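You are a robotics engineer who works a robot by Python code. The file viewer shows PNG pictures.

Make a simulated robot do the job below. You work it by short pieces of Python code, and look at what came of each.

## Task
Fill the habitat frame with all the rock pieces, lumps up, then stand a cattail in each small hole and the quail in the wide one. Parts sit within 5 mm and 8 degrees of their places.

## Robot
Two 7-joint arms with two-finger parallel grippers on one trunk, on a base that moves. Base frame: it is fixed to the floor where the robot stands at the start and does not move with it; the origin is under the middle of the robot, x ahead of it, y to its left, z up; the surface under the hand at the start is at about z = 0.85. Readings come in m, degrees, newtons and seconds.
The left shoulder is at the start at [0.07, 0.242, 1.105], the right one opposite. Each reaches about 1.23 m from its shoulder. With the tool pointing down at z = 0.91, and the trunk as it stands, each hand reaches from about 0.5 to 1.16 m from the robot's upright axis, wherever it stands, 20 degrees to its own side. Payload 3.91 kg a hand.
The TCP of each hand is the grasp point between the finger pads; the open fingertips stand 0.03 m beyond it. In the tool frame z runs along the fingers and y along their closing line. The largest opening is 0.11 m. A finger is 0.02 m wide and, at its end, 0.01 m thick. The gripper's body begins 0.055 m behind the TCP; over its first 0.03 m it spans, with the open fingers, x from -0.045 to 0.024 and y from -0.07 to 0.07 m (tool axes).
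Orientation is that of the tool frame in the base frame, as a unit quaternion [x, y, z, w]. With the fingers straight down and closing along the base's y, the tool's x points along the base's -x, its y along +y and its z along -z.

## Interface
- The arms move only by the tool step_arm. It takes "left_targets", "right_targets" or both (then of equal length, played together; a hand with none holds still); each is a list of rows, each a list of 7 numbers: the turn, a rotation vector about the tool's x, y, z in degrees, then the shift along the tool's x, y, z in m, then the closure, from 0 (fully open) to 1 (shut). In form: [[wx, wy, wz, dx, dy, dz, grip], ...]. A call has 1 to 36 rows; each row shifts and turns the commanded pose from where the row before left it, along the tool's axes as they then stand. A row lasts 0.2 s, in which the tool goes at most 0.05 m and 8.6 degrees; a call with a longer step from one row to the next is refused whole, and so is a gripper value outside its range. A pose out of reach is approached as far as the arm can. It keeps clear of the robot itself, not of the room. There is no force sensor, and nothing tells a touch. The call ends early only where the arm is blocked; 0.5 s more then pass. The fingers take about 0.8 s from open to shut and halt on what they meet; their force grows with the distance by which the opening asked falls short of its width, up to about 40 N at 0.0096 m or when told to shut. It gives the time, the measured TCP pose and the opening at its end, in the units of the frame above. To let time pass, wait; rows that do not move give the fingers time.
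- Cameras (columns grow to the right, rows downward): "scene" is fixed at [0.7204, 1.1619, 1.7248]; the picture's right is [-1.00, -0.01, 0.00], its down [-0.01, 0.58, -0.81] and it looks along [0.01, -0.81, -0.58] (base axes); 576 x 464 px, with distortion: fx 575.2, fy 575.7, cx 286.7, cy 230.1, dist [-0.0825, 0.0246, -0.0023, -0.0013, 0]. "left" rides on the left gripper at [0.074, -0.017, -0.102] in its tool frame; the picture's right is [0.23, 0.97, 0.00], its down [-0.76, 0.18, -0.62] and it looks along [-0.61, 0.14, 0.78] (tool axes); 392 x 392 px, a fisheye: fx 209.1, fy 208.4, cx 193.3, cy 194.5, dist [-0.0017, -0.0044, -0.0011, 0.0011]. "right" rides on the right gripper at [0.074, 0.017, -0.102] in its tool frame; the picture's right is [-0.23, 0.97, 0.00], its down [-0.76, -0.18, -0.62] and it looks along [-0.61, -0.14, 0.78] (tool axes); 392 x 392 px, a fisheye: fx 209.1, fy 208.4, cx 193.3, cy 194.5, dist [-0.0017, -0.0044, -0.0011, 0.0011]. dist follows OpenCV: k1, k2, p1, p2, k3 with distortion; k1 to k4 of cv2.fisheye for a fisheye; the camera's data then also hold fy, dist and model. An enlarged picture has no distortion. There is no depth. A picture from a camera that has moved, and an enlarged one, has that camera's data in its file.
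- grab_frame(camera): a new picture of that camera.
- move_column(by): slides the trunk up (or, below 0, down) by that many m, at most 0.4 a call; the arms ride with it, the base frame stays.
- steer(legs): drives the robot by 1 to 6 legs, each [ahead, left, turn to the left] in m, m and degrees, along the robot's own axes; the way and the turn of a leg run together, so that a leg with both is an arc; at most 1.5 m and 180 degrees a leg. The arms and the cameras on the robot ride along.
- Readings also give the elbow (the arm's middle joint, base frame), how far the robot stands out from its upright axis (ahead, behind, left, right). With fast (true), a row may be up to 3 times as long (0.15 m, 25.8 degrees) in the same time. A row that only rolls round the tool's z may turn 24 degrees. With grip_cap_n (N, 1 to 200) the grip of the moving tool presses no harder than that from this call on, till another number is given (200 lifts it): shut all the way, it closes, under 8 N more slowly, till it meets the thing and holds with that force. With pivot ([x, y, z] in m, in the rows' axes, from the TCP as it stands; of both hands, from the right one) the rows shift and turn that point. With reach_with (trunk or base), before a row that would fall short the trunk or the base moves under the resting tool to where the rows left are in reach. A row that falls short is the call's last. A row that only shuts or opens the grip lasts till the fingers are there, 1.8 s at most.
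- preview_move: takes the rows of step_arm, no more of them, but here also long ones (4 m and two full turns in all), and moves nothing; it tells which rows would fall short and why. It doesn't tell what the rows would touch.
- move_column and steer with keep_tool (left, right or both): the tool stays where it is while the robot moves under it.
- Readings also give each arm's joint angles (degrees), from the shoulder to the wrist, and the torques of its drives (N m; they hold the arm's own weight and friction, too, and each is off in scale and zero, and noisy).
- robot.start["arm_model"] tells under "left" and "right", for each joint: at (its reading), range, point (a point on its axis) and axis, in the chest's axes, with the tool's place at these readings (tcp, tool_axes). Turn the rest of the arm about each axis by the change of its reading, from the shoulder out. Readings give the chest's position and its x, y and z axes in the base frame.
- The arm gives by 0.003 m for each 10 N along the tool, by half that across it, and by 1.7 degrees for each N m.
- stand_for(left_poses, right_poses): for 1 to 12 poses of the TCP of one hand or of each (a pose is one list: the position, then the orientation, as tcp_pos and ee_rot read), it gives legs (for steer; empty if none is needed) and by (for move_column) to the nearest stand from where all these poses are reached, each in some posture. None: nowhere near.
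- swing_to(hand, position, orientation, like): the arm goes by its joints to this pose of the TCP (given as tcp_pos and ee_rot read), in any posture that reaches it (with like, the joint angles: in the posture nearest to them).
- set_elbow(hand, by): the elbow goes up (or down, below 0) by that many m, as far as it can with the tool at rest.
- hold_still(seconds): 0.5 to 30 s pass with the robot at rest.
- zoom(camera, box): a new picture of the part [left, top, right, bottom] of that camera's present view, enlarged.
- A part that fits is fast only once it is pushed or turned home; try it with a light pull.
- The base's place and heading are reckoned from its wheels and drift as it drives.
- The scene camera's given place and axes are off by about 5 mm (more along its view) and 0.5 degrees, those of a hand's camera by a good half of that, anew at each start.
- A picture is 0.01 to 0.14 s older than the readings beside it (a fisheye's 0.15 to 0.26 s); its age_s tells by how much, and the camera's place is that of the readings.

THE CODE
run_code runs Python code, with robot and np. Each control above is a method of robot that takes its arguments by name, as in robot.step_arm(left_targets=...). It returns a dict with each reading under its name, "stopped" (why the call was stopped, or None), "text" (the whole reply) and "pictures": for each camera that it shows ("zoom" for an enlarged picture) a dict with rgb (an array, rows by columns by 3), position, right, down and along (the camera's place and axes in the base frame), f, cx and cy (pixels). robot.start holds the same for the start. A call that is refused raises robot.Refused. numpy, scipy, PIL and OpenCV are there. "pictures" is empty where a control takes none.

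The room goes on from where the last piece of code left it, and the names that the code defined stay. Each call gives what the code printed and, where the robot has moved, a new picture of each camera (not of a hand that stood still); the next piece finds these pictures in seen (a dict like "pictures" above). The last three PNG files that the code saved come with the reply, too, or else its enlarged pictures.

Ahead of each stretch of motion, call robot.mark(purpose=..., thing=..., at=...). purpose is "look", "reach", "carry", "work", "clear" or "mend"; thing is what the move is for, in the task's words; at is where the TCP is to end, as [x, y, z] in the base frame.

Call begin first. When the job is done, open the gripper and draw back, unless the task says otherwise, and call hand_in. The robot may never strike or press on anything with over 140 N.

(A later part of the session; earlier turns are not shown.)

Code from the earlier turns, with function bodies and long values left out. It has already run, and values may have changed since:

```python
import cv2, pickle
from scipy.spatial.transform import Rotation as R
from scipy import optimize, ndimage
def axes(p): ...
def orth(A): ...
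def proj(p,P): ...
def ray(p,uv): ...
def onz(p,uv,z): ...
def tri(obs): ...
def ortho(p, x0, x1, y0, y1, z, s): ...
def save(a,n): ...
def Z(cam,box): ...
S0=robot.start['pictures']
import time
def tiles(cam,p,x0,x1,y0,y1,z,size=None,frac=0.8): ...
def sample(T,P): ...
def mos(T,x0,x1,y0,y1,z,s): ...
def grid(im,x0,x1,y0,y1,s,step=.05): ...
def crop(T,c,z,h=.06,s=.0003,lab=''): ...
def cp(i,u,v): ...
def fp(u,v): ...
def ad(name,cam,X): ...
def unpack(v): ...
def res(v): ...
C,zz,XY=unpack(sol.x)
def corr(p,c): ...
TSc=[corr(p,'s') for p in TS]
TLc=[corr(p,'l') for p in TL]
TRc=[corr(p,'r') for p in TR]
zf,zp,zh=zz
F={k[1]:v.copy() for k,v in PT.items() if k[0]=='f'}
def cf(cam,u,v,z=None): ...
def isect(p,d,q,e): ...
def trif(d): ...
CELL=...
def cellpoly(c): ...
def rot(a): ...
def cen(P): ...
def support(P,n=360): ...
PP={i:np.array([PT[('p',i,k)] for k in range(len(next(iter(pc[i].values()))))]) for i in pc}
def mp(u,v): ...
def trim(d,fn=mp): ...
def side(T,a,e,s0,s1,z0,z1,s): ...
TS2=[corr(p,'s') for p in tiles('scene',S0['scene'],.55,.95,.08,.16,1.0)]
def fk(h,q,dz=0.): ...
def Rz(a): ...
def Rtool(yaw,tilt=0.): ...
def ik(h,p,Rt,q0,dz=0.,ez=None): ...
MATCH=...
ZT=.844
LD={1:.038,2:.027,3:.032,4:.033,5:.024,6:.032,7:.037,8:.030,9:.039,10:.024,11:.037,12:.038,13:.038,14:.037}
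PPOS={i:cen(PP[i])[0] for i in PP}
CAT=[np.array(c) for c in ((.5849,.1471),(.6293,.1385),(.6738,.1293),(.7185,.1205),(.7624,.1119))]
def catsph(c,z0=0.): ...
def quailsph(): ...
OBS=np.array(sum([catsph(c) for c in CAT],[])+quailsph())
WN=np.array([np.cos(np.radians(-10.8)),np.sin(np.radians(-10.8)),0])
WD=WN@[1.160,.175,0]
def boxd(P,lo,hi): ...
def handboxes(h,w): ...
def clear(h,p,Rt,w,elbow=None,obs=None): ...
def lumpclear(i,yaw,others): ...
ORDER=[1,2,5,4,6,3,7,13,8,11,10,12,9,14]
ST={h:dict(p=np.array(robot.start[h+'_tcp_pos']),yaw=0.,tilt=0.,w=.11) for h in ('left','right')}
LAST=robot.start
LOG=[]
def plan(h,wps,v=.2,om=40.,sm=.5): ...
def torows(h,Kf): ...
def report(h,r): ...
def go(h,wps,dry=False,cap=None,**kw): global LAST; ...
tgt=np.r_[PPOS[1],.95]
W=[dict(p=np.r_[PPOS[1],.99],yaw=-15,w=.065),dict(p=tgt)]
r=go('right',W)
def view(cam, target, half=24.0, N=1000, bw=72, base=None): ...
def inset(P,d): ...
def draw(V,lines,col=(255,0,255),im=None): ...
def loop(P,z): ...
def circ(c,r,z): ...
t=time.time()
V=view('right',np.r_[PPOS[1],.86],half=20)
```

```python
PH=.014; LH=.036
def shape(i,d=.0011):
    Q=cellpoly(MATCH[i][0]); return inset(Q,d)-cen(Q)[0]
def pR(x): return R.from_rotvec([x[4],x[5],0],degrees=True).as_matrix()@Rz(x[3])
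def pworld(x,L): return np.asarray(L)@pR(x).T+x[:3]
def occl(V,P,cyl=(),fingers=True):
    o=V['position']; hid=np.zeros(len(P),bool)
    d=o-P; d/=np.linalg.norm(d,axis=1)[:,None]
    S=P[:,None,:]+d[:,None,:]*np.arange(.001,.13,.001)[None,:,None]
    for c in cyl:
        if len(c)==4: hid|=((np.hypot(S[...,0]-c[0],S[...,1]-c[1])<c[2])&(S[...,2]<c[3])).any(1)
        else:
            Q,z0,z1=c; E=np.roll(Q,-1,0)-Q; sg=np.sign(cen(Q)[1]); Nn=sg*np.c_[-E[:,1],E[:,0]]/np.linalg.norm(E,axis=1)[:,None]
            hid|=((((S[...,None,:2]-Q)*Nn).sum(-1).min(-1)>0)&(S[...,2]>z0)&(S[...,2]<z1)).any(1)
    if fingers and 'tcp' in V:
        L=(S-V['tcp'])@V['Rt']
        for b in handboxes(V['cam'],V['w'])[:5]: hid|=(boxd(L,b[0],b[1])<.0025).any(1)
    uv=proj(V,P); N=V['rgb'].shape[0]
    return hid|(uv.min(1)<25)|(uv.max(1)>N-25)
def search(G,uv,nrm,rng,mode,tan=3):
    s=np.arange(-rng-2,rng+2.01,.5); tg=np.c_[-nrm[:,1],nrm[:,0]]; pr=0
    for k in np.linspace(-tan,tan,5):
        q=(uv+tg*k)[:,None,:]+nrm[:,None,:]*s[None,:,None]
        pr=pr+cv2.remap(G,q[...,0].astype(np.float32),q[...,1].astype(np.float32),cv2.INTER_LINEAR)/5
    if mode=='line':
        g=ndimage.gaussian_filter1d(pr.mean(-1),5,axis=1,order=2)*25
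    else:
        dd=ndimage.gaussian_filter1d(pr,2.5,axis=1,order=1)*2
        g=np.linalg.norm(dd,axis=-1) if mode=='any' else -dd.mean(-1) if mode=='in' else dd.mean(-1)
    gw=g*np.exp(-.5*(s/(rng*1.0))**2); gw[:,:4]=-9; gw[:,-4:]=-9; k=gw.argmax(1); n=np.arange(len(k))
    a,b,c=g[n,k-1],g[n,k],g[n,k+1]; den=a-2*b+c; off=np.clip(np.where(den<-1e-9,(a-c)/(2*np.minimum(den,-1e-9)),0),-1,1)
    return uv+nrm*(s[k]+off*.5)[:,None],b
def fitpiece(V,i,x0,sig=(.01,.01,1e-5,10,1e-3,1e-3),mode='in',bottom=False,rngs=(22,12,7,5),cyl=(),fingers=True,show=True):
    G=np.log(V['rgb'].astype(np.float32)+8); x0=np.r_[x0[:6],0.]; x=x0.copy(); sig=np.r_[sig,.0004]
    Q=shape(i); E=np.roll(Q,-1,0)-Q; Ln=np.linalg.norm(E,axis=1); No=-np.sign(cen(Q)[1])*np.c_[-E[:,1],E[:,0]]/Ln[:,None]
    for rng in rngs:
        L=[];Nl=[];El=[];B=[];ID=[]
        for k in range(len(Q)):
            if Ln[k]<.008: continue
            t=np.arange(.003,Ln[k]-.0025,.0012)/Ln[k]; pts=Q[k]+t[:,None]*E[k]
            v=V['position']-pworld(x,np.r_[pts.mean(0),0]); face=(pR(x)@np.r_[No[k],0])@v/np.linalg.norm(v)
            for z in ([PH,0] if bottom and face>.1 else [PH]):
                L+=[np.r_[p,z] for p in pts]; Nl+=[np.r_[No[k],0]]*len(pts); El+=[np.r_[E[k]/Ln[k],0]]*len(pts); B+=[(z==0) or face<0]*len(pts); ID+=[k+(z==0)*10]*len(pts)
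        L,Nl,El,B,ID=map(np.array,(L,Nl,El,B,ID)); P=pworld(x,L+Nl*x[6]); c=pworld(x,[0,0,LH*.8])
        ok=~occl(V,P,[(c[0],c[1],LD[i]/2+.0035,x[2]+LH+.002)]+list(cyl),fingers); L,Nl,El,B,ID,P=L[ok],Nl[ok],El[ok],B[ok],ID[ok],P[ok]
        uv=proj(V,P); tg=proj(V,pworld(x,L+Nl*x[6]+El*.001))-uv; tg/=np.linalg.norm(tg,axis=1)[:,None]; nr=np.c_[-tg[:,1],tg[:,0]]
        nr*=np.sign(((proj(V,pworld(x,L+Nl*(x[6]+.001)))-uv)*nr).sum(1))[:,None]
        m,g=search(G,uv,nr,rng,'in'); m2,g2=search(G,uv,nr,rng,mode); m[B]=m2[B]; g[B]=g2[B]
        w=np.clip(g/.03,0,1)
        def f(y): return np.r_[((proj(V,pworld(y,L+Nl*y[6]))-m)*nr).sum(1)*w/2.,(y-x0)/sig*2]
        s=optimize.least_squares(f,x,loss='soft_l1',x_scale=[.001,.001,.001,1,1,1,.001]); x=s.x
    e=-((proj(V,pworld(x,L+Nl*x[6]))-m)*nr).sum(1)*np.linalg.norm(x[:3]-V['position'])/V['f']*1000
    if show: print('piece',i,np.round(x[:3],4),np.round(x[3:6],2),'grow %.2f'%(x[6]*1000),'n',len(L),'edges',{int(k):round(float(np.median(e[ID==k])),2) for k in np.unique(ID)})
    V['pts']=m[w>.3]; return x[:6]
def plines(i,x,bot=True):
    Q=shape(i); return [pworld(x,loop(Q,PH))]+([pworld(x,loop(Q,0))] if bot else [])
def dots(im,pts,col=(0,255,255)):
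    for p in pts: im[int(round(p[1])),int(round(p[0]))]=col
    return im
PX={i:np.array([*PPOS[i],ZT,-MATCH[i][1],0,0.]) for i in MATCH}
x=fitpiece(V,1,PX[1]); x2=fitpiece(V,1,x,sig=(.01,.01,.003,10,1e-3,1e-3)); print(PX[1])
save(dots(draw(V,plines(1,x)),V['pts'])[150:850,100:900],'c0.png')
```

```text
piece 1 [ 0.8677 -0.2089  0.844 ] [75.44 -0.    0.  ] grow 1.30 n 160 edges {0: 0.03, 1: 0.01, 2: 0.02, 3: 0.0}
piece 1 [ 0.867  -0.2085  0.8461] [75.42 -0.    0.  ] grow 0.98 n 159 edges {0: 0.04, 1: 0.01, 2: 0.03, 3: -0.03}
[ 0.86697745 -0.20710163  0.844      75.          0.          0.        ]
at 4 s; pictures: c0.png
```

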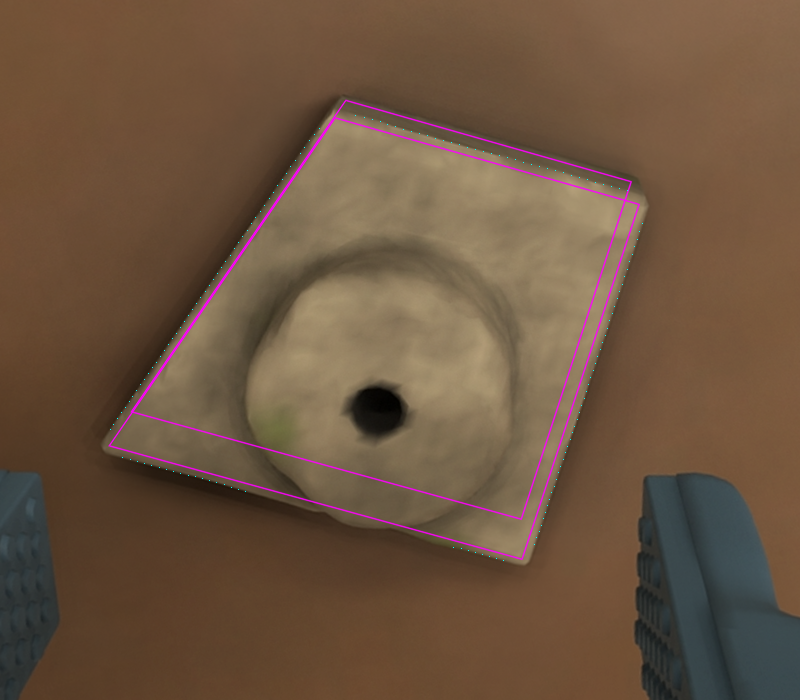

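```python
def vfrom(T,target,size=.075,N=700):
    o=T[0]['position']; a=np.asarray(target,float)-o; D=np.linalg.norm(a); a/=D; rt=T[0]['right']; rt=rt-a*(rt@a); rt/=np.linalg.norm(rt)
    V=dict(position=o,right=rt,down=np.cross(a,rt),along=a,f=N/2*D/size,cx=(N-1)/2,cy=(N-1)/2)
    U,W_=np.meshgrid(np.arange(N),np.arange(N)); P=o+ray(V,np.stack([U,W_],-1)).reshape(N,N,3)
    best=max(T,key=lambda p:(lambda u:min(u[0],u[1],p['rgb'].shape[1]-u[0],p['rgb'].shape[0]-u[1]))(proj(p,target)))
    V['rgb']=sample(T,P); k=sample([best],P); m=k.sum(-1)>0; V['rgb'][m]=k[m]
    return V
ims=[]
for i,T in ((1,TRc),(1,TLc),(1,TSc),(5,TLc),(5,TRc),(12,TLc),(14,TLc),(11,TLc),(6,TLc),(13,TLc),(3,TRc),(2,TRc),(4,TRc)):
    v=vfrom(T,np.r_[PPOS[i],.86]); xx=fitpiece(v,i,PX[i]); ims.append(dots(draw(v,plines(i,xx)),v['pts'])[100:600,100:600])
save(np.vstack([np.hstack(ims[:3]),np.hstack(ims[3:6])]),'c0.png')
def hole(V,uv0,r=40):
    u0,v0=np.round(uv0).astype(int); g=V['rgb'][v0-r:v0+r,u0-r:u0+r].astype(float).mean(-1)
    lo=np.percentile(g,2); hi=np.percentile(g,75); lab,n=ndimage.label(g<lo+.35*(hi-lo)); k=lab==lab.flat[ndimage.gaussian_filter(g,4).argmin()]
    c=ndimage.center_of_mass(k); return np.array([u0-r+c[1],v0-r+c[0]]),2*np.sqrt(k.sum()/np.pi)
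hv,d=hole(V,proj(V,np.r_[PPOS[1],.88]),60); print(hv,d,d/V['f']*.19)
obs=[(V,hv)]
for T in (TRc,TLc,TSc):
    v=vfrom(T,np.r_[PPOS[1],.88]); obs.append((v,hole(v,[350,350])[0]))
print(tri(obs),tri(obs[1:]))
```

```text
piece 1 [ 0.8675 -0.2069  0.844 ] [75.51  0.   -0.  ] grow 0.60 n 161 edges {0: 0.2, 1: 0.03, 2: 0.15, 3: -0.1}
piece 1 [ 0.8665 -0.2061  0.844 ] [75.09 -0.   -0.  ] grow 0.78 n 146 edges {0: 0.0, 1: 0.44, 2: -0.05, 3: 0.18}
piece 1 [ 0.8669 -0.2062  0.844 ] [75.1 -0.  -0. ] grow 1.02 n 128 edges {0: 0.02, 1: 0.1, 2: 0.03, 3: 0.01}
piece 5 [0.7002 0.0191 0.844 ] [-145.44    0.      0.  ] grow 0.81 n 124 edges {0: 0.05, 1: -0.03, 2: 0.04, 3: -0.08}
piece 5 [0.7004 0.0182 0.844 ] [-145.56   -0.      0.  ] grow 0.83 n 111 edges {0: -0.02, 1: 0.02, 2: 0.02, 3: 0.18}
piece 12 [0.6069 0.2829 0.844 ] [79.63  0.   -0.  ] grow 0.49 n 169 edges {0: -0.01, 1: 0.13, 2: -0.02, 3: 0.12, 4: -0.13, 5: -0.08}
piece 14 [0.6674 0.3888 0.844 ] [-174.38    0.     -0.  ] grow 0.48 n 142 edges {0: 0.03, 1: -0.16, 2: 0.08, 3: 0.11, 4: -0.28, 5: 0.2}
piece 11 [0.7341 0.2353 0.844 ] [151.35   0.     0.  ] grow -0.01 n 161 edges {0: -0.33, 1: -0.12, 2: 0.46, 3: -0.32, 4: 0.44}
piece 6 [0.5682 0.0343 0.844 ] [95.29 -0.    0.  ] grow -0.38 n 172 edges {0: -0.24, 1: 0.28, 2: 0.14, 3: -0.21, 4: 0.33}
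piece 13 [0.7837 0.3639 0.844 ] [-42.   0.  -0.] grow 0.53 n 170 edges {0: -0.05, 1: 0.33, 2: 0.03, 3: -0.13, 4: 0.27, 5: 0.06}
piece 3 [ 0.8364 -0.0836  0.844 ] [-102.3   -0.    -0. ] grow 0.45 n 114 edges {0: -0.01, 1: 0.06, 2: -0.03, 3: 0.01, 4: 0.19, 5: -0.23}
piece 2 [ 0.9575 -0.0848  0.844 ] [154.   0.   0.] grow 1.12 n 132 edges {0: 0.59, 1: -0.9, 2: -0.43, 3: 0.2, 4: -0.33}
piece 4 [1.0331 0.024  0.844 ] [-100.05   -0.      0.  ] grow 0.59 n 123 edges {0: 0.02, 1: 0.09, 2: -0.11, 3: -1.07, 4: 0.06}
[477.70348837 560.37984496] 51.26369495396695 0.007090214443463664
(array([ 0.86744273, -0.20763591,  0.88023019]), array([0.0014, 0.0009, 0.0007, 0.0004])) (array([ 0.86718456, -0.20683237,  0.88031781]), array([0.0004, 0.0003, 0.0001]))
at 4 s; pictures: c0.png
```

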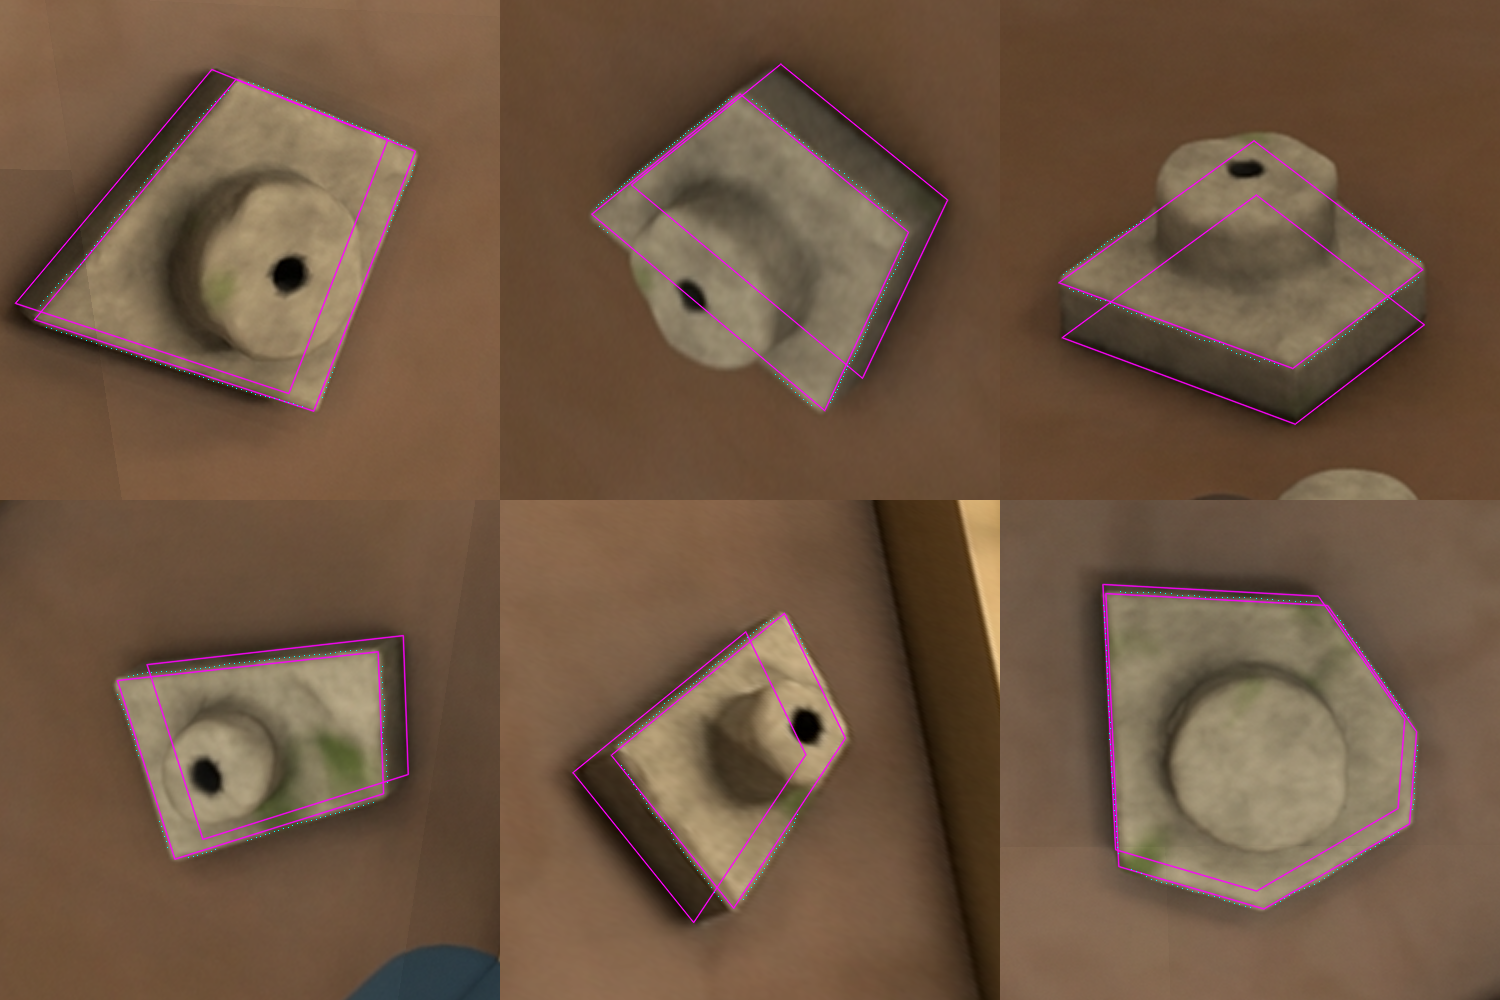

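```python
MP={'right':np.array([.074,.0172,-.102]),'left':np.array([.074,-.0172,-.102])}
def _mr(s):
    a=np.array([-.6070,-s*.1415,.7820]); a/=np.linalg.norm(a); r=np.array([a[1],-a[0],0]); r/=np.linalg.norm(r); return np.array([r,np.cross(a,r),a])
MR={'right':_mr(1),'left':_mr(-1)}
def camtcp(p,h):
    Rt=orth(axes(p)).T@MR[h]; return p['position']-Rt@MP[h],Rt
def anchor(h,p=None):
    p=p or robot.grab_frame(camera=h)['pictures'][h]; t,Rt=camtcp(p,h); s=ST[h]
    print('cam tcp',np.round(t,4),'minus aim mm',np.round((t-s['p'])*1000,2),'rot',np.round(R.from_matrix(Rt@Rtool(s['yaw'],s['tilt']).T).as_rotvec(degrees=True),2)); s['p']=t; return t,Rt
anchor('right'); VIEWS={'pre1':V}
def shape(i,d=.0006):
    Q=cellpoly(MATCH[i][0]); return inset(Q,d)-cen(Q)[0]
g=np.array([.8670,-.2083,.894])
robot.mark(purpose='reach',thing='rock piece',at=g.tolist())
go('right',[dict(p=g,w=.058,v=.1)],sm=.4); anchor('right')
def grip(h,w,cap=None):
    global LAST
    ex={} if cap is None else dict(grip_cap_n=cap)
    r=robot.step_arm(**{h+'_targets':[[0,0,0,0,0,0,float(1-w/.11)]]},**ex); ST[h]['w']=w; LAST=r; report(h,r); return r
V=view('right',np.r_[PPOS[1],.87],half=22); x=fitpiece(V,1,x,sig=(.01,.01,.003,10,1e-3,1e-3))
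save(dots(draw(V,plines(1,x)),V['pts']),'c0.png')
```

```text
cam tcp [ 0.8667 -0.2077  0.9547] minus aim mm [-0.29 -0.6   4.66] rot [ 0.03  0.02 -0.16]
right t 5.7 stopped None pos [0.8659, -0.2071, 0.8915] err mm [-1.1  1.2 -2.5] rot err [-0.23  0.03 -0.06] w 0.0579 
  q [90.3, 40.4, -91.8, 90.3, -90.3, 88.1, -115.0] elbow [0.5053, -0.5664, 1.1051] chest [0.0102, 0.0011, 1.1038] tq [63.16, 2.23, 22.52, 1.54, 0.39, -0.18, 0.41]
cam tcp [ 0.8673 -0.208   0.8919] minus aim mm [ 0.29  0.29 -2.13] rot [-0.2  -0.04 -0.16]
piece 1 [ 0.8677 -0.2064  0.8448] [78.57 -0.    0.  ] grow 0.07 n 89 edges {0: 0.31, 1: -0.02, 2: 0.67, 3: -0.07}
at 6 s; pictures: scene, right, c0.png
```

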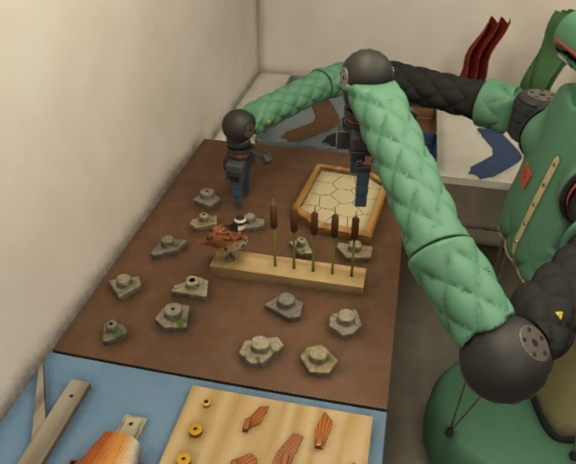

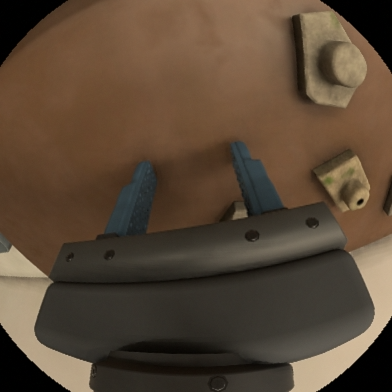

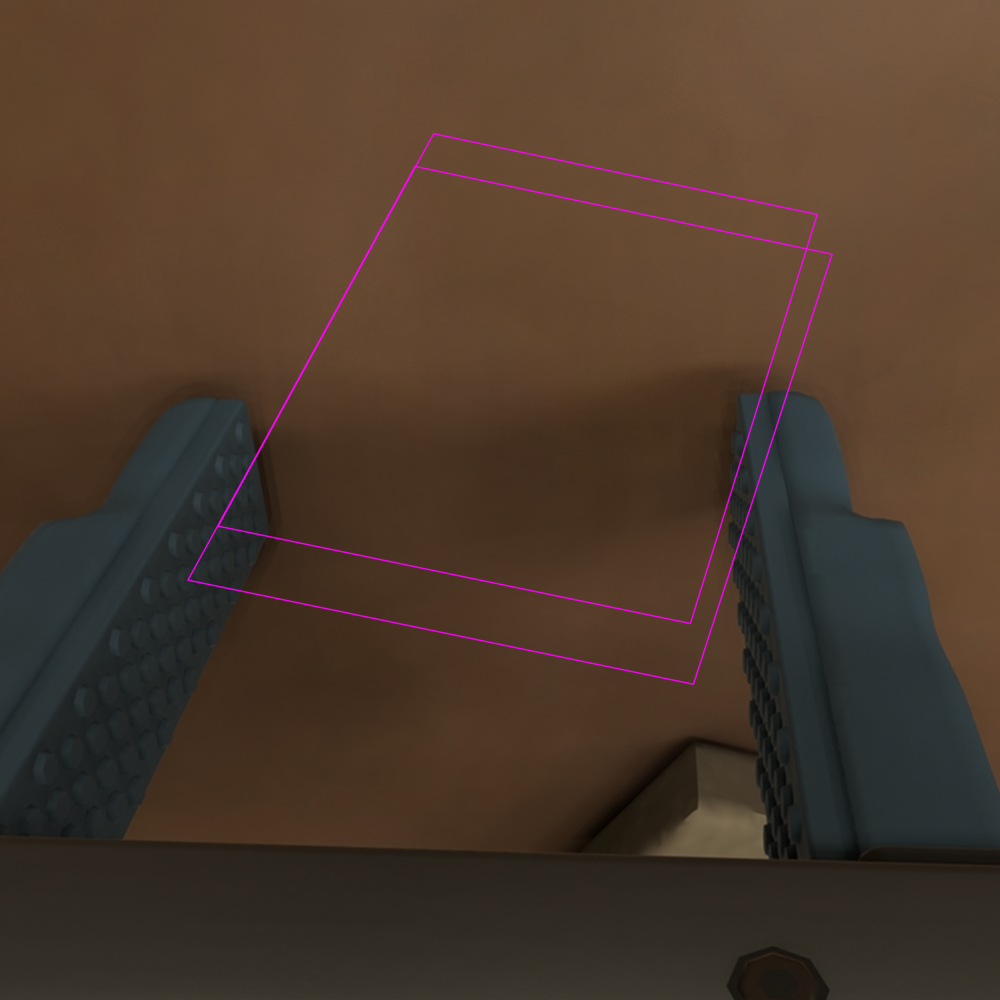

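```python
print(LAST['text'])
ps=robot.grab_frame(camera='scene')['pictures']['scene']
zs=corr(Z('scene',[185,160,281,237]),'s')
t,Rt=camtcp(V['base'],'right')
tips=[np.array([[-.01,s*.029,.03],[.01,s*.029,.03],[.01,s*.039,.03],[-.01,s*.039,.03],[-.01,s*.029,.03]])@Rt.T+t for s in (-1,1)]
im=draw(zs,tips+plines(1,PX[1]))
save(cv2.resize(im,None,fx=1.8,fy=1.8),'c0.png')
V3=view('right',np.r_[PPOS[3],.86],half=17,N=700); x3=fitpiece(V3,3,PX[3],sig=(.01,.01,.01,10,1e-3,1e-3))
save(np.hstack([dots(draw(V3,plines(3,x3)),V3['pts']),draw(V,tips)[150:850]]),'c1.png')
```

```text
t: 5.7
left_tcp_pos: [0.5984, 0.2295, 1.1931]
left_ee_rot: [-0.001, 1.0, 0.0, -0.001]
left_width: 0.11
left_joint angles: [97.0, 51.8, -63.2, 119.4, -69.2, 115.2, -106.7]
left_joint torques: [33.63, -3.06, 16.63, -3.85, 0.4, 0.14, -0.03]
left_elbow: [0.4257, 0.6443, 1.1649]
right_tcp_pos: [0.8659, -0.2071, 0.8915]
right_ee_rot: [0.131, 0.991, -0.002, 0.0]
right_width: 0.0579
right_joint angles: [90.3, 40.4, -91.8, 90.3, -90.3, 88.1, -115.0]
right_joint torques: [63.16, 2.23, 22.52, 1.54, 0.39, -0.18, 0.41]
right_elbow: [0.5053, -0.5664, 1.1051]
right joints allow a turn about the tool's z of: [280.0, -50.0]
trunk travel left (down, up): [-0.55, 0.39]
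robot x, y, heading: [-0.0036, -0.0028, -0.2]
stands out: [0.924, 0.27, 0.739, 0.65]
chest position: [0.0102, 0.0011, 1.1038]
chest axes: [[1.0, 0.0, -0.01], [0.0, 1.0, -0.0005], [0.01, 0.0005, 1.0]]
piece 3 [ 0.8367 -0.085   0.8467] [-102.29   -0.     -0.  ] grow -0.09 n 108 edges {0: -0.03, 1: 0.04, 2: -0.12, 3: 0.18, 4: 0.03, 5: -0.24}
at 6 s; pictures: c0.png, c1.png
```

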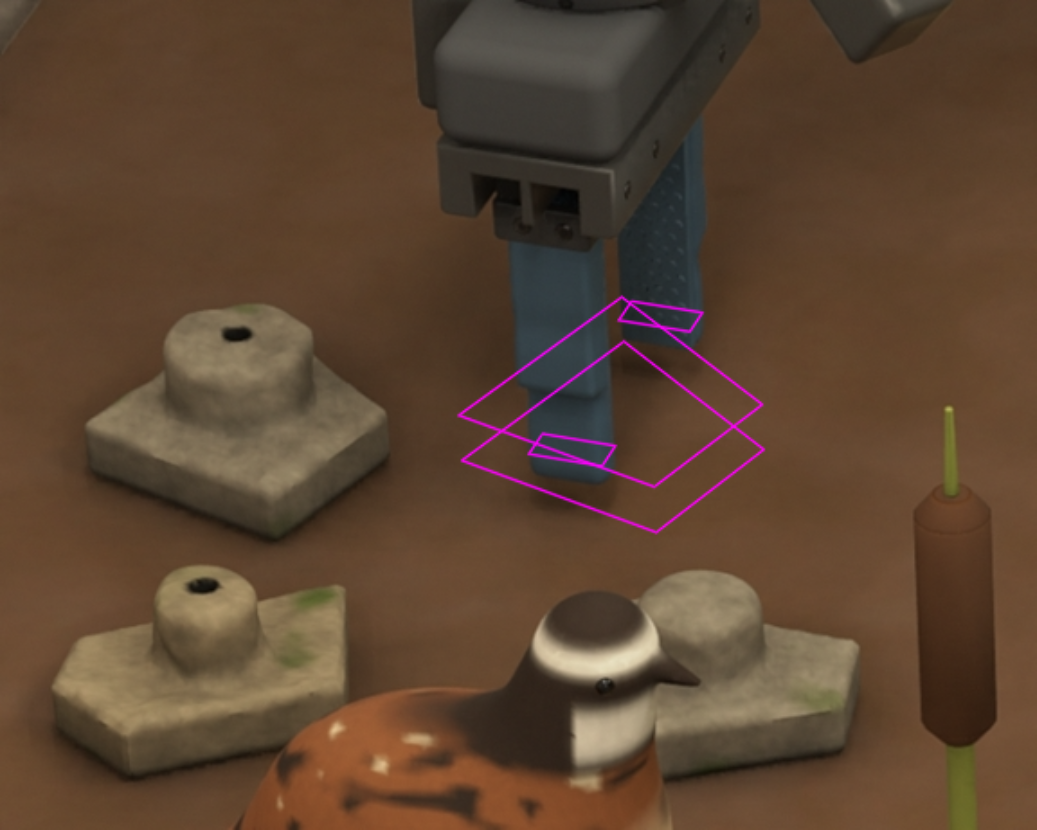

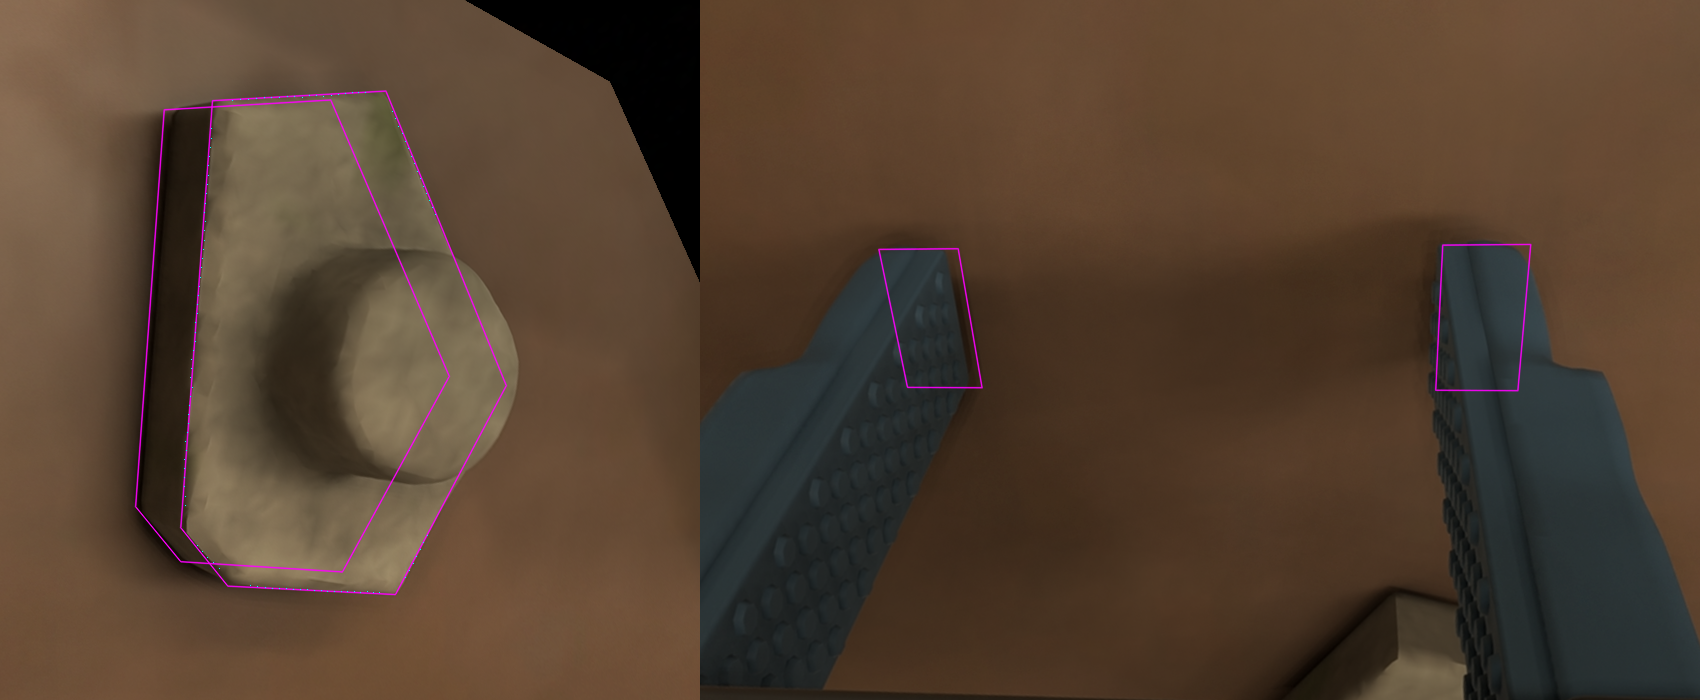

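```python
DZ=.004
for c in 'slr': C[c]=(C[c][0],C[c][1]+[0,0,DZ])
for T in (TSc,TLc,TRc,TS2):
    for p in T: p['position']=p['position']+[0,0,DZ]
ZT+=DZ; zf+=DZ; OBS[:,2]+=DZ
for i in PX: PX[i][2]=ZT
zs=corr(Z('scene',[160,160,256,237]),'s')
zs1=corr(Z('scene',[185,160,281,237]),'s')
cs=onz(zs1,np.array([(87,427),(272,497),(386,412)])/1.8,ZT+PH)[:,:2]; print(cs,onz(zs1,np.array([(236,334)])/1.8,ZT+LH))
c1=onz(zs1,np.array([(236,334)])/1.8,ZT+LH)[0,:2]
Q=shape(1); sc=[(sum(np.linalg.norm(Q@rot(np.radians(a)).T+c1-c,axis=1).min() for c in cs),a) for a in range(360)]; print(min(sc))
v=vfrom([zs],np.r_[c1,.865]); xx=fitpiece(v,1,np.r_[c1,ZT,min(sc)[1],0,0]); PX[1]=xx; PPOS[1]=xx[:2]
ims=[dots(draw(v,plines(1,xx)),v['pts'])]
for i in (2,3):
    v=vfrom([zs1],np.r_[PPOS[i],.865]); ims.append(draw(v,plines(i,PX[i])))
save(np.hstack([a[100:600,100:600] for a in ims]),'c0.png')
```

```text
[[ 1.00352838 -0.1885186 ]
 [ 0.95129174 -0.15664762]
 [ 0.92674663 -0.19770372]] [[ 0.96452455 -0.19976544  0.884     ]]
(np.float64(0.002525101132257829), 76)
piece 1 [ 0.9644 -0.1987  0.848 ] [75.38 -0.   -0.  ] grow 0.59 n 129 edges {0: -0.02, 1: 0.12, 2: -0.03, 3: 0.04}
at 6 s; pictures: c0.png
```

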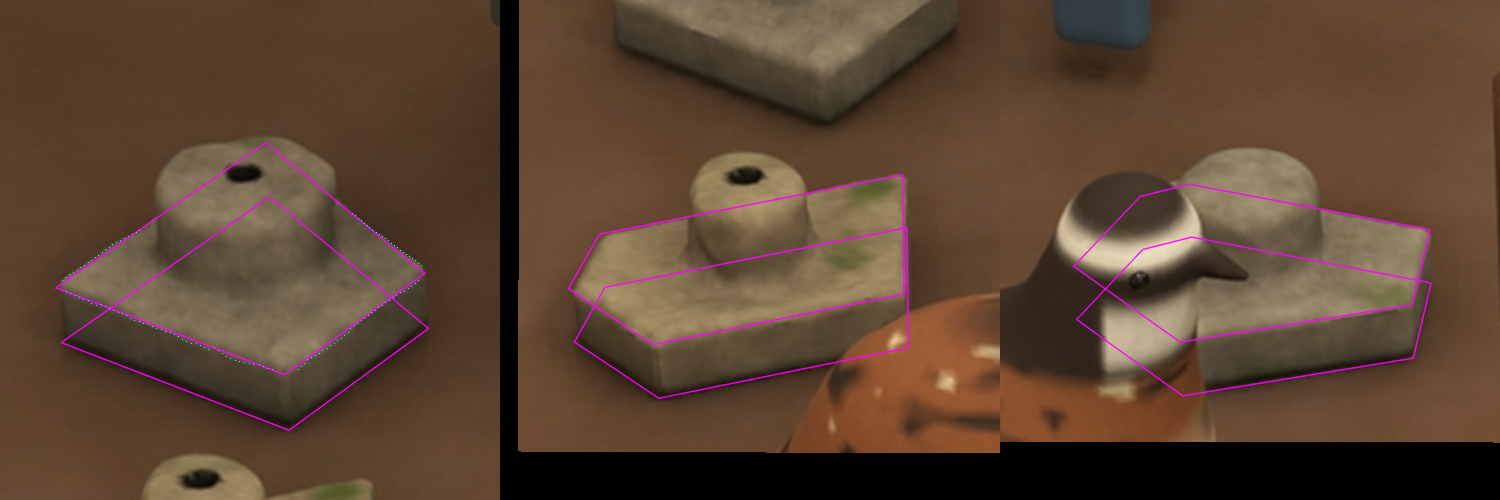

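```python
g=np.r_[PPOS[1]+[0,-.001],.897]
robot.mark(purpose='mend',thing='rock piece',at=g.tolist())
s=ST['right']['p']
go('right',[dict(p=s+[.005,0,.05],v=.15),dict(p=np.r_[g[:2],.945],v=.15),dict(p=np.r_[g[:2],.93],v=.06)]); anchor('right')
V=view('right',np.r_[PPOS[1],.865],half=20); x=fitpiece(V,1,PX[1],sig=(.01,.01,.003,10,1e-3,1e-3)); VIEWS['pre1b']=V
save(dots(draw(V,plines(1,x)),V['pts'])[150:850,100:900],'c0.png')
```

```text
right t 7.8 stopped None pos [0.9625, -0.1985, 0.9302] err mm [-1.9  1.2  0.2] rot err [-0.23  0.03 -0.06] w 0.0579 
  q [91.8, 31.9, -90.1, 72.7, -89.3, 90.9, -124.1] elbow [0.5476, -0.4971, 1.1172] chest [0.0107, 0.0015, 1.1038] tq [70.01, 2.19, 21.25, 1.09, 0.3, -0.24, 0.47]
cam tcp [ 0.9625 -0.1992  0.9297] minus aim mm [-1.9   0.49 -0.33] rot [-0.23  0.15 -0.13]
piece 1 [ 0.9631 -0.2011  0.8472] [75.77 -0.   -0.  ] grow -0.04 n 139 edges {0: 0.02, 1: 0.01, 2: 0.02, 3: -0.01}
at 8 s; pictures: scene, right, c0.png
```

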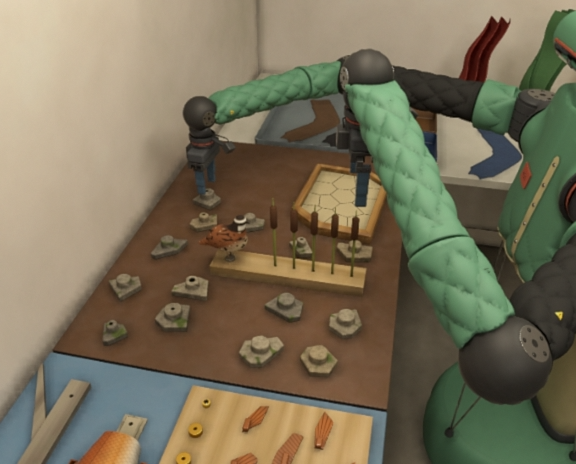

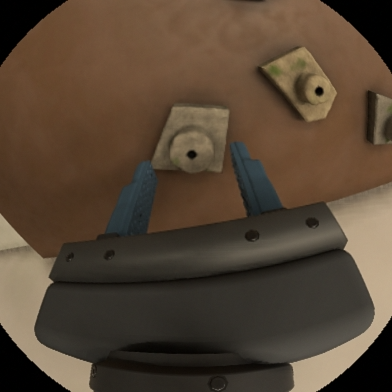

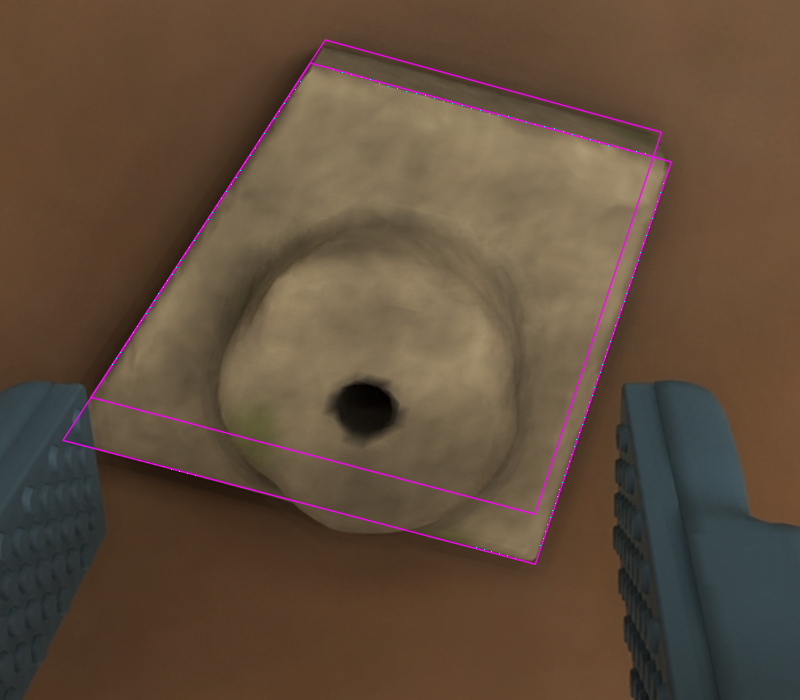

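```python
g=np.array([x[0]+.0003,x[1]+.0005,.897])
robot.mark(purpose='reach',thing='rock piece',at=g.tolist())
go('right',[dict(p=g,v=.06)],sm=.4); anchor('right')
V=view('right',np.r_[x[:2],.865],half=22); x=fitpiece(V,1,x,sig=(.01,.01,.003,10,1e-3,1e-3)); VIEWS['g1']=V
assert np.linalg.norm(x[:2]-g[:2])<.003
grip('right',0.,cap=25); anchor('right')
V=view('right',np.r_[x[:2],.865],half=22); x=fitpiece(V,1,x,sig=(.01,.01,.003,10,1e-3,1e-3)); VIEWS['c1']=V
save(dots(draw(V,plines(1,x)),V['pts'])[100:900,100:900],'c0.png')
```

```text
right t 9.0 stopped None pos [0.9627, -0.1984, 0.8982] err mm [-0.7  2.2  1.2] rot err [-0.23  0.03 -0.06] w 0.058 
  q [90.0, 31.8, -90.6, 72.5, -90.3, 89.1, -124.2] elbow [0.5491, -0.4952, 1.1065] chest [0.0106, 0.0005, 1.103] tq [67.88, 2.86, 20.68, 0.89, 0.52, -0.38, 0.52]
cam tcp [ 0.9638 -0.1995  0.8985] minus aim mm [0.43 1.16 1.51] rot [-0.27 -0.03 -0.11]
piece 1 [ 0.964  -0.1998  0.8454] [75.8 -0.  -0. ] grow -0.14 n 98 edges {0: -0.03, 1: -0.01, 2: -0.01, 3: 0.01}
right t 10.5 stopped None pos [0.9634, -0.1987, 0.8979] err mm [-0.4  0.8 -0.6] rot err [ 0.01  0.11 -0.06] w 0.0354 
  q [89.9, 31.8, -90.5, 72.4, -90.2, 89.0, -124.4] elbow [0.5481, -0.4977, 1.1032] chest [0.0101, 0.0007, 1.103] tq [66.04, 2.43, 19.19, 0.86, 0.3, -0.07, 0.36]
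cam tcp [ 0.9642 -0.1986  0.8981] minus aim mm [ 0.35  0.84 -0.43] rot [ 0.08  0.06 -0.11]
piece 1 [ 0.9645 -0.2002  0.8478] [73.87 -0.    0.  ] grow 0.16 n 76 edges {0: 0.02, 1: -0.17, 2: -0.0, 3: 0.06}
at 11 s; pictures: scene, right, c0.png
```

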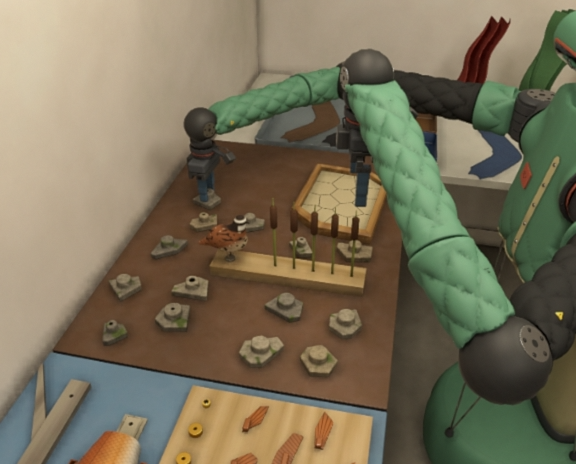

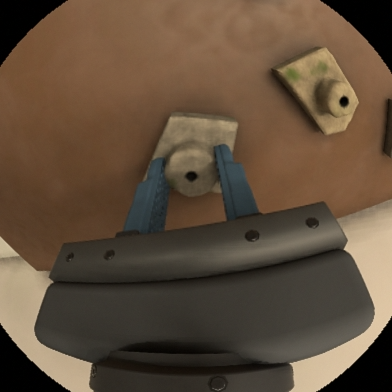

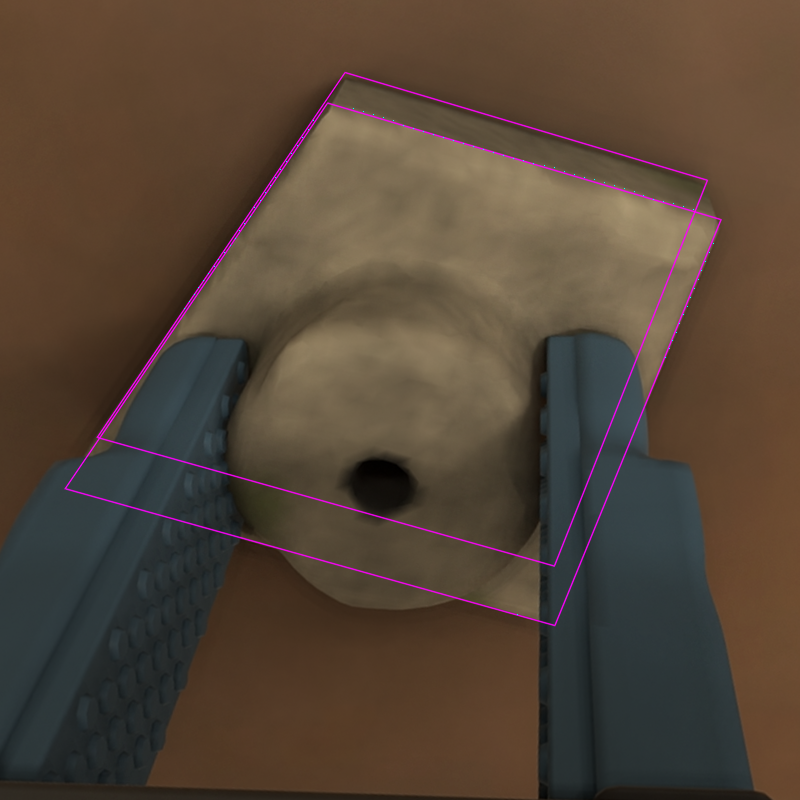

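```python
EDG=set()
for c in CELL.values():
    n=c.split()
    for a,b in zip(n,n[1:]+n[:1]):
        if not (a[0]=='B' and b[0]=='B'): EDG.add(tuple(sorted((a,b))))
EDG=sorted(EDG)
def linepts(V,Fd,z,rng,step=.001,cyl=(),tf=None,fingers=True):
    G=np.log(V['rgb'].astype(np.float32)+8); out={}; tf=tf or (lambda P:P)
    for a,b in EDG:
        A,B_=Fd[a],Fd[b]; L=np.linalg.norm(B_-A); t=np.arange(.002,L-(.008 if a[0]=='B' and False else .002),step)/L
        if a[0]=='B': t=t[t*L>.005]
        P0_=np.c_[A+t[:,None]*(B_-A),np.full(len(t),z)]; P=tf(P0_); ok=~occl(V,P,cyl,fingers); P=P[ok]; P0_=P0_[ok]
        if len(P)<3: continue
        uv=proj(V,P); tg=proj(V,tf(P0_+np.r_[(B_-A)/L*.001,0]))-uv; tg/=np.linalg.norm(tg,axis=1)[:,None]; nr=np.c_[-tg[:,1],tg[:,0]]
        m,g=search(G,uv,nr,rng,'line'); k=g>.05
        if k.sum()>=3: out[(a,b)]=(P0_[k],m[k],nr[k])
    return out
VL=vfrom(TLc,[.585,-.195,zf],size=.16,N=1400); VR=vfrom(TRc,[.62,-.195,zf],size=.18,N=1400); VS=vfrom(TSc,[.585,-.195,zf],size=.13,N=1100)
for V_ in (VL,VR,VS):
    U,W_=np.meshgrid(np.arange(V_['rgb'].shape[0]),np.arange(V_['rgb'].shape[0])); V_['rgb']=sample({id(VL):TLc,id(VR):TRc,id(VS):TSc}[id(V_)],V_['position']+ray(V_,np.stack([U,W_],-1)).reshape(U.shape+(3,)))
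VK=sorted(set(sum(map(list,EDG),[])))
meas=[]
for V_ in (VL,VR,VS):
    o=linepts(V_,F,zf,6); meas.append({e:onz(V_,v[1],zf)[:,:2] for e,v in o.items()}); print(len(o),end=' ')
def fr_(v):
    D=dict(zip(VK,v[:2*len(VK)].reshape(-1,2))); Hs=v[2*len(VK):].reshape(3,8); out=[]
    for M,Hh in zip(meas,Hs):
        for (a,b),P in M.items():
            q=P-[.585,-.195]; q=(q+q@Hh[:4].reshape(2,2)+Hh[4:6])/(1+q@Hh[6:8])[:,None]+[.585,-.195]
            e=D[b]-D[a]; e/=np.linalg.norm(e); out.append(((q-D[a])@[-e[1],e[0]])/.0002)
        out.append(Hh/[.001,.001,.001,.001,.0002,.0002,.002,.002]*5)
    out.append((v[:2*len(VK)]-np.concatenate([F[k] for k in VK]))/.002)
    return np.concatenate(out)
s=optimize.least_squares(fr_,np.r_[np.concatenate([F[k] for k in VK]),np.zeros(24)],loss='cauchy',x_scale=.001)
F1=dict(F); F1.update(zip(VK,s.x[:2*len(VK)].reshape(-1,2))); print(np.median(np.abs(s.fun))*.2,{k:np.round((F1[k]-F[k])*1000,1).tolist() for k in VK}); print(np.round(s.x[-24:].reshape(3,8),4))
# border lines from the pieces' own edges
WALLS=[('B1','B2','B3','B4','B5'),('B5','B6','B7','B8'),('B8','B9'),('B9','B10','B11','B12','B13'),('B13','B14','B17'),('B17','B15','B16','B1')]
def build(par,base=None):
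    base=base or F1; D=dict(base); Ls=[]
    for k,wl in enumerate(WALLS):
        a,b=base[wl[0]],base[wl[-1]]; e=(b-a)/np.linalg.norm(b-a); n=np.array([-e[1],e[0]]); a2=a+n*par[2*k]; b2=b+n*par[2*k+1]; Ls.append((a2,b2-a2))
    for k,wl in enumerate(WALLS):
        D[wl[0]]=isect(*Ls[k-1],*Ls[k])
        for nme in wl[1:-1]:
            o=[e[1] for e in EDG if e[0]==nme][0]; D[nme]=isect(*Ls[k],base[o],base[nme]-base[o])
    return D
PM=[]
for i,T in ((1,TRc),(1,TLc),(1,TSc),(2,TRc),(2,TSc),(3,TRc),(3,TLc),(4,TRc),(4,TSc),(5,TLc),(5,TRc),(6,TLc),(7,TSc),(7,TRc),(8,TSc),(9,TSc),(10,TSc),(11,TLc),(11,TSc),(12,TLc),(12,TSc),(13,TLc),(13,TSc),(14,TLc),(14,TSc)):
    x0=PX[i].copy()
    if i==1: x0[:2]=[.867,-.207]
    v=vfrom(T,np.r_[x0[:2],.862]); xx=fitpiece(v,i,x0,rngs=(20,14,12),show=False); PM.append((i,xx,onz(v,v['pts'],ZT+PH)[:,:2]))
def polyd(P,Q):
    E=np.roll(Q,-1,0)-Q; No=-np.sign(cen(Q)[1])*np.c_[-E[:,1],E[:,0]]/np.linalg.norm(E,axis=1)[:,None]
    return ((P[:,None,:]-Q)*No).sum(-1).max(1)
def fb(v):
    D=build(v[:12]); out=[v[:12]/.003]
    for (i,xx,P),p in zip(PM,v[13:].reshape(-1,3)):
        Q=np.array([D[k] for k in CELL[MATCH[i][0]].split()]); out.append((polyd((P-p[:2])@rot(np.radians(p[2])),Q-cen(Q)[0])+v[12])/.0003)
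    return np.concatenate(out)
s=optimize.least_squares(fb,np.r_[np.zeros(12),.0006,np.concatenate([xx[[0,1,3]] for _,xx,_ in PM])],loss='cauchy',x_scale='jac')
print(np.round(s.x[:13]*1000,2),np.median(np.abs(s.fun))*.3); F=build(s.x[:12])
for wl in WALLS: e=F[wl[-1]]-F[wl[0]]; print(wl[0],np.round(np.degrees(np.arctan2(e[1],e[0])),2),np.round(np.linalg.norm(e),4))
for i in range(2,15):
    ps=np.array([p for (j,_,_),p in zip(PM,s.x[13:].reshape(-1,3)) if j==i]); PX[i][[0,1,3]]=ps.mean(0); PPOS[i]=PX[i][:2].copy(); print(i,np.round(ps,4).tolist())
```

```text
28 22 28 0.023640486242819565 {'B10': [0.1, 0.5], 'B11': [0.0, 0.3], 'B12': [0.0, 0.1], 'B14': [0.2, -0.0], 'B15': [0.1, -0.1], 'B16': [-0.3, 0.2], 'B2': [0.1, 0.4], 'B3': [0.1, 0.3], 'B4': [0.1, 0.4], 'B6': [-0.4, 0.3], 'B7': [-0.2, -0.0], 'a': [0.0, 0.8], 'b': [-0.2, 0.3], 'c': [0.2, 0.6], 'd': [-0.0, 0.3], 'e': [-0.1, 0.5], 'f': [-0.4, 0.4], 'g': [0.4, 0.2], 'h': [-0.4, 0.3], 'i': [0.4, 0.1], 'j': [-0.1, 0.4], 'k': [-0.3, 0.4], 'l': [0.1, 0.3], 'm': [-0.4, 0.3], 'n': [-0.3, 0.4], 'o': [0.0, 0.5]}
[[-0.     -0.     -0.0013  0.     -0.     -0.      0.0001  0.0001]
 [-0.0036  0.0008  0.     -0.0009  0.      0.     -0.      0.    ]
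 [ 0.     -0.      0.      0.0013 -0.      0.     -0.0001 -0.0001]]
[ 0.51  0.18 -0.52  0.27  0.6   2.54 -1.15 -1.49 -1.63 -0.56 -0.9   0.98
  0.58] 0.1347142269394661
B1 -106.72 0.2264
B5 163.34 0.1459
B8 127.48 0.0549
B9 73.29 0.2487
B13 -16.4 0.1138
B17 -52.33 0.0943
2 [[0.9574, -0.084, 149.6056], [0.9571, -0.0821, 149.1138]]
3 [[0.8366, -0.0836, -102.6156], [0.8358, -0.0826, -103.1259]]
4 [[1.033, 0.0243, -99.9443], [1.0329, 0.0253, -100.3917]]
5 [[0.7002, 0.0191, -145.4459], [0.7005, 0.0181, -145.573]]
6 [[0.5682, 0.0344, 95.4123]]
7 [[1.1053, 0.1767, -37.9286], [1.105, 0.175, -37.2684]]
8 [[0.9475, 0.1797, -83.5991]]
9 [[0.975, 0.2742, -161.3236]]
10 [[1.0948, 0.3236, -131.1526]]
11 [[0.7341, 0.2354, 151.3135], [0.7344, 0.2357, 151.0672]]
12 [[0.6069, 0.2829, 79.4542], [0.6068, 0.2831, 79.6514]]
13 [[0.7837, 0.3639, -41.9414], [0.7834, 0.3643, -41.9955]]
14 [[0.6674, 0.3887, -174.7111], [0.6673, 0.3888, -174.4129]]
at 11 s; pictures: none, as the robot has not moved
```

```python
def M4(p,Rm): M=np.eye(4); M[:3,:3]=Rm; M[:3,3]=p; return M
def x2M(x): return M4(x[:3],pR(x))
def M2x(M):
    Rm=M[:3,:3]; z=Rm[:,2]; ax=np.cross([0,0,1.],z); s=np.linalg.norm(ax); rv=ax/(s+1e-12)*np.arctan2(s,z[2]); Y=R.from_rotvec(-rv).as_matrix()@Rm
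    return np.r_[M[:3,3],np.degrees(np.arctan2(Y[1,0],Y[0,0])),np.degrees(rv[:2])]
def VT(V): return M4(*camtcp(V['base'],V['cam']))
def inhand(V,x): return np.linalg.inv(VT(V))@x2M(x)
def cellc(i): return cen(cellpoly(MATCH[i][0]))[0]
def toolfor(h,IH,pos,yaw_guess):
    tl=ST[h]['tilt']; th=M2x(M4([0,0,0],Rtool(yaw_guess,tl))@IH)[3]; yaw=yaw_guess-th
    return np.asarray(pos)-Rtool(yaw,tl)@IH[:3,3],yaw
IH=inhand(V,x); print(np.round(IH,4))
p,yaw=toolfor('right',IH,np.r_[cellc(1),.890],-90); print(p,yaw)
s=ST['right']['p']
W=[dict(p=s+[0,0,.05],v=.12),dict(p=(s+p)/2*[1,1,0]+[0,0,.99],yaw=(yaw-15)/2),dict(p=p+[0,0,.03],yaw=yaw),dict(p=p,v=.06)]
go('right',W,dry=True)
robot.mark(purpose='carry',thing='rock piece',at=(p-[0,0,.027]).tolist())
go('right',W)
def flines(tf=None,z=None):
    tf=tf or (lambda P:P); return [tf(loop(cellpoly(c),zf if z is None else z)) for c in CELL]
V=view('right',ST['right']['p']-[0,0,.06],half=30,N=1300); VIEWS['h1']=V
x=fitpiece(V,1,M2x(VT(V)@IH),sig=(.003,.003,.001,3,1e-3,1e-3),mode='any',bottom=True,rngs=(12,7,5)); print(np.round(inhand(V,x),4))
save(dots(draw(V,flines(),(0,255,0),draw(V,plines(1,x))),V['pts'])[:1050],'c0.png')
```

```text
[[-1.800e-02  9.998e-01  1.300e-03 -8.000e-04]
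 [ 9.998e-01  1.800e-02  1.100e-03 -1.500e-03]
 [ 1.100e-03  1.400e-03 -1.000e+00  5.030e-02]
 [ 0.000e+00  0.000e+00  0.000e+00  1.000e+00]]
[ 0.62016304 -0.32205107  0.94030781] -88.97103566450485
rows 17 clear [0.192 0.067] every row is in reach
right t 14.8 stopped None pos [0.6216, -0.3213, 0.9395] err mm [ 1.4  0.8 -0.8] rot err [-0.    0.16  0.11] w 0.0354 
  q [94.2, 66.7, -90.7, 124.6, -87.1, 91.6, -33.3] elbow [0.3184, -0.7268, 1.1182] chest [0.0087, -0.0013, 1.1004] tq [40.93, 0.56, 21.01, 0.73, 0.35, -0.09, 0.47]
piece 1 [ 0.6212 -0.3253  0.8867] [ 0.2  -0.08  0.3 ] grow 0.07 n 112 edges {0: 0.07, 2: 0.01, 3: 0.35, 13: -0.32}
[[-0.0177  0.9998  0.0013 -0.0018]
 [ 0.9998  0.0177  0.0011 -0.0017]
 [ 0.0011  0.0014 -1.      0.0528]
 [ 0.      0.      0.      1.    ]]
at 15 s; pictures: scene, right, c0.png
```

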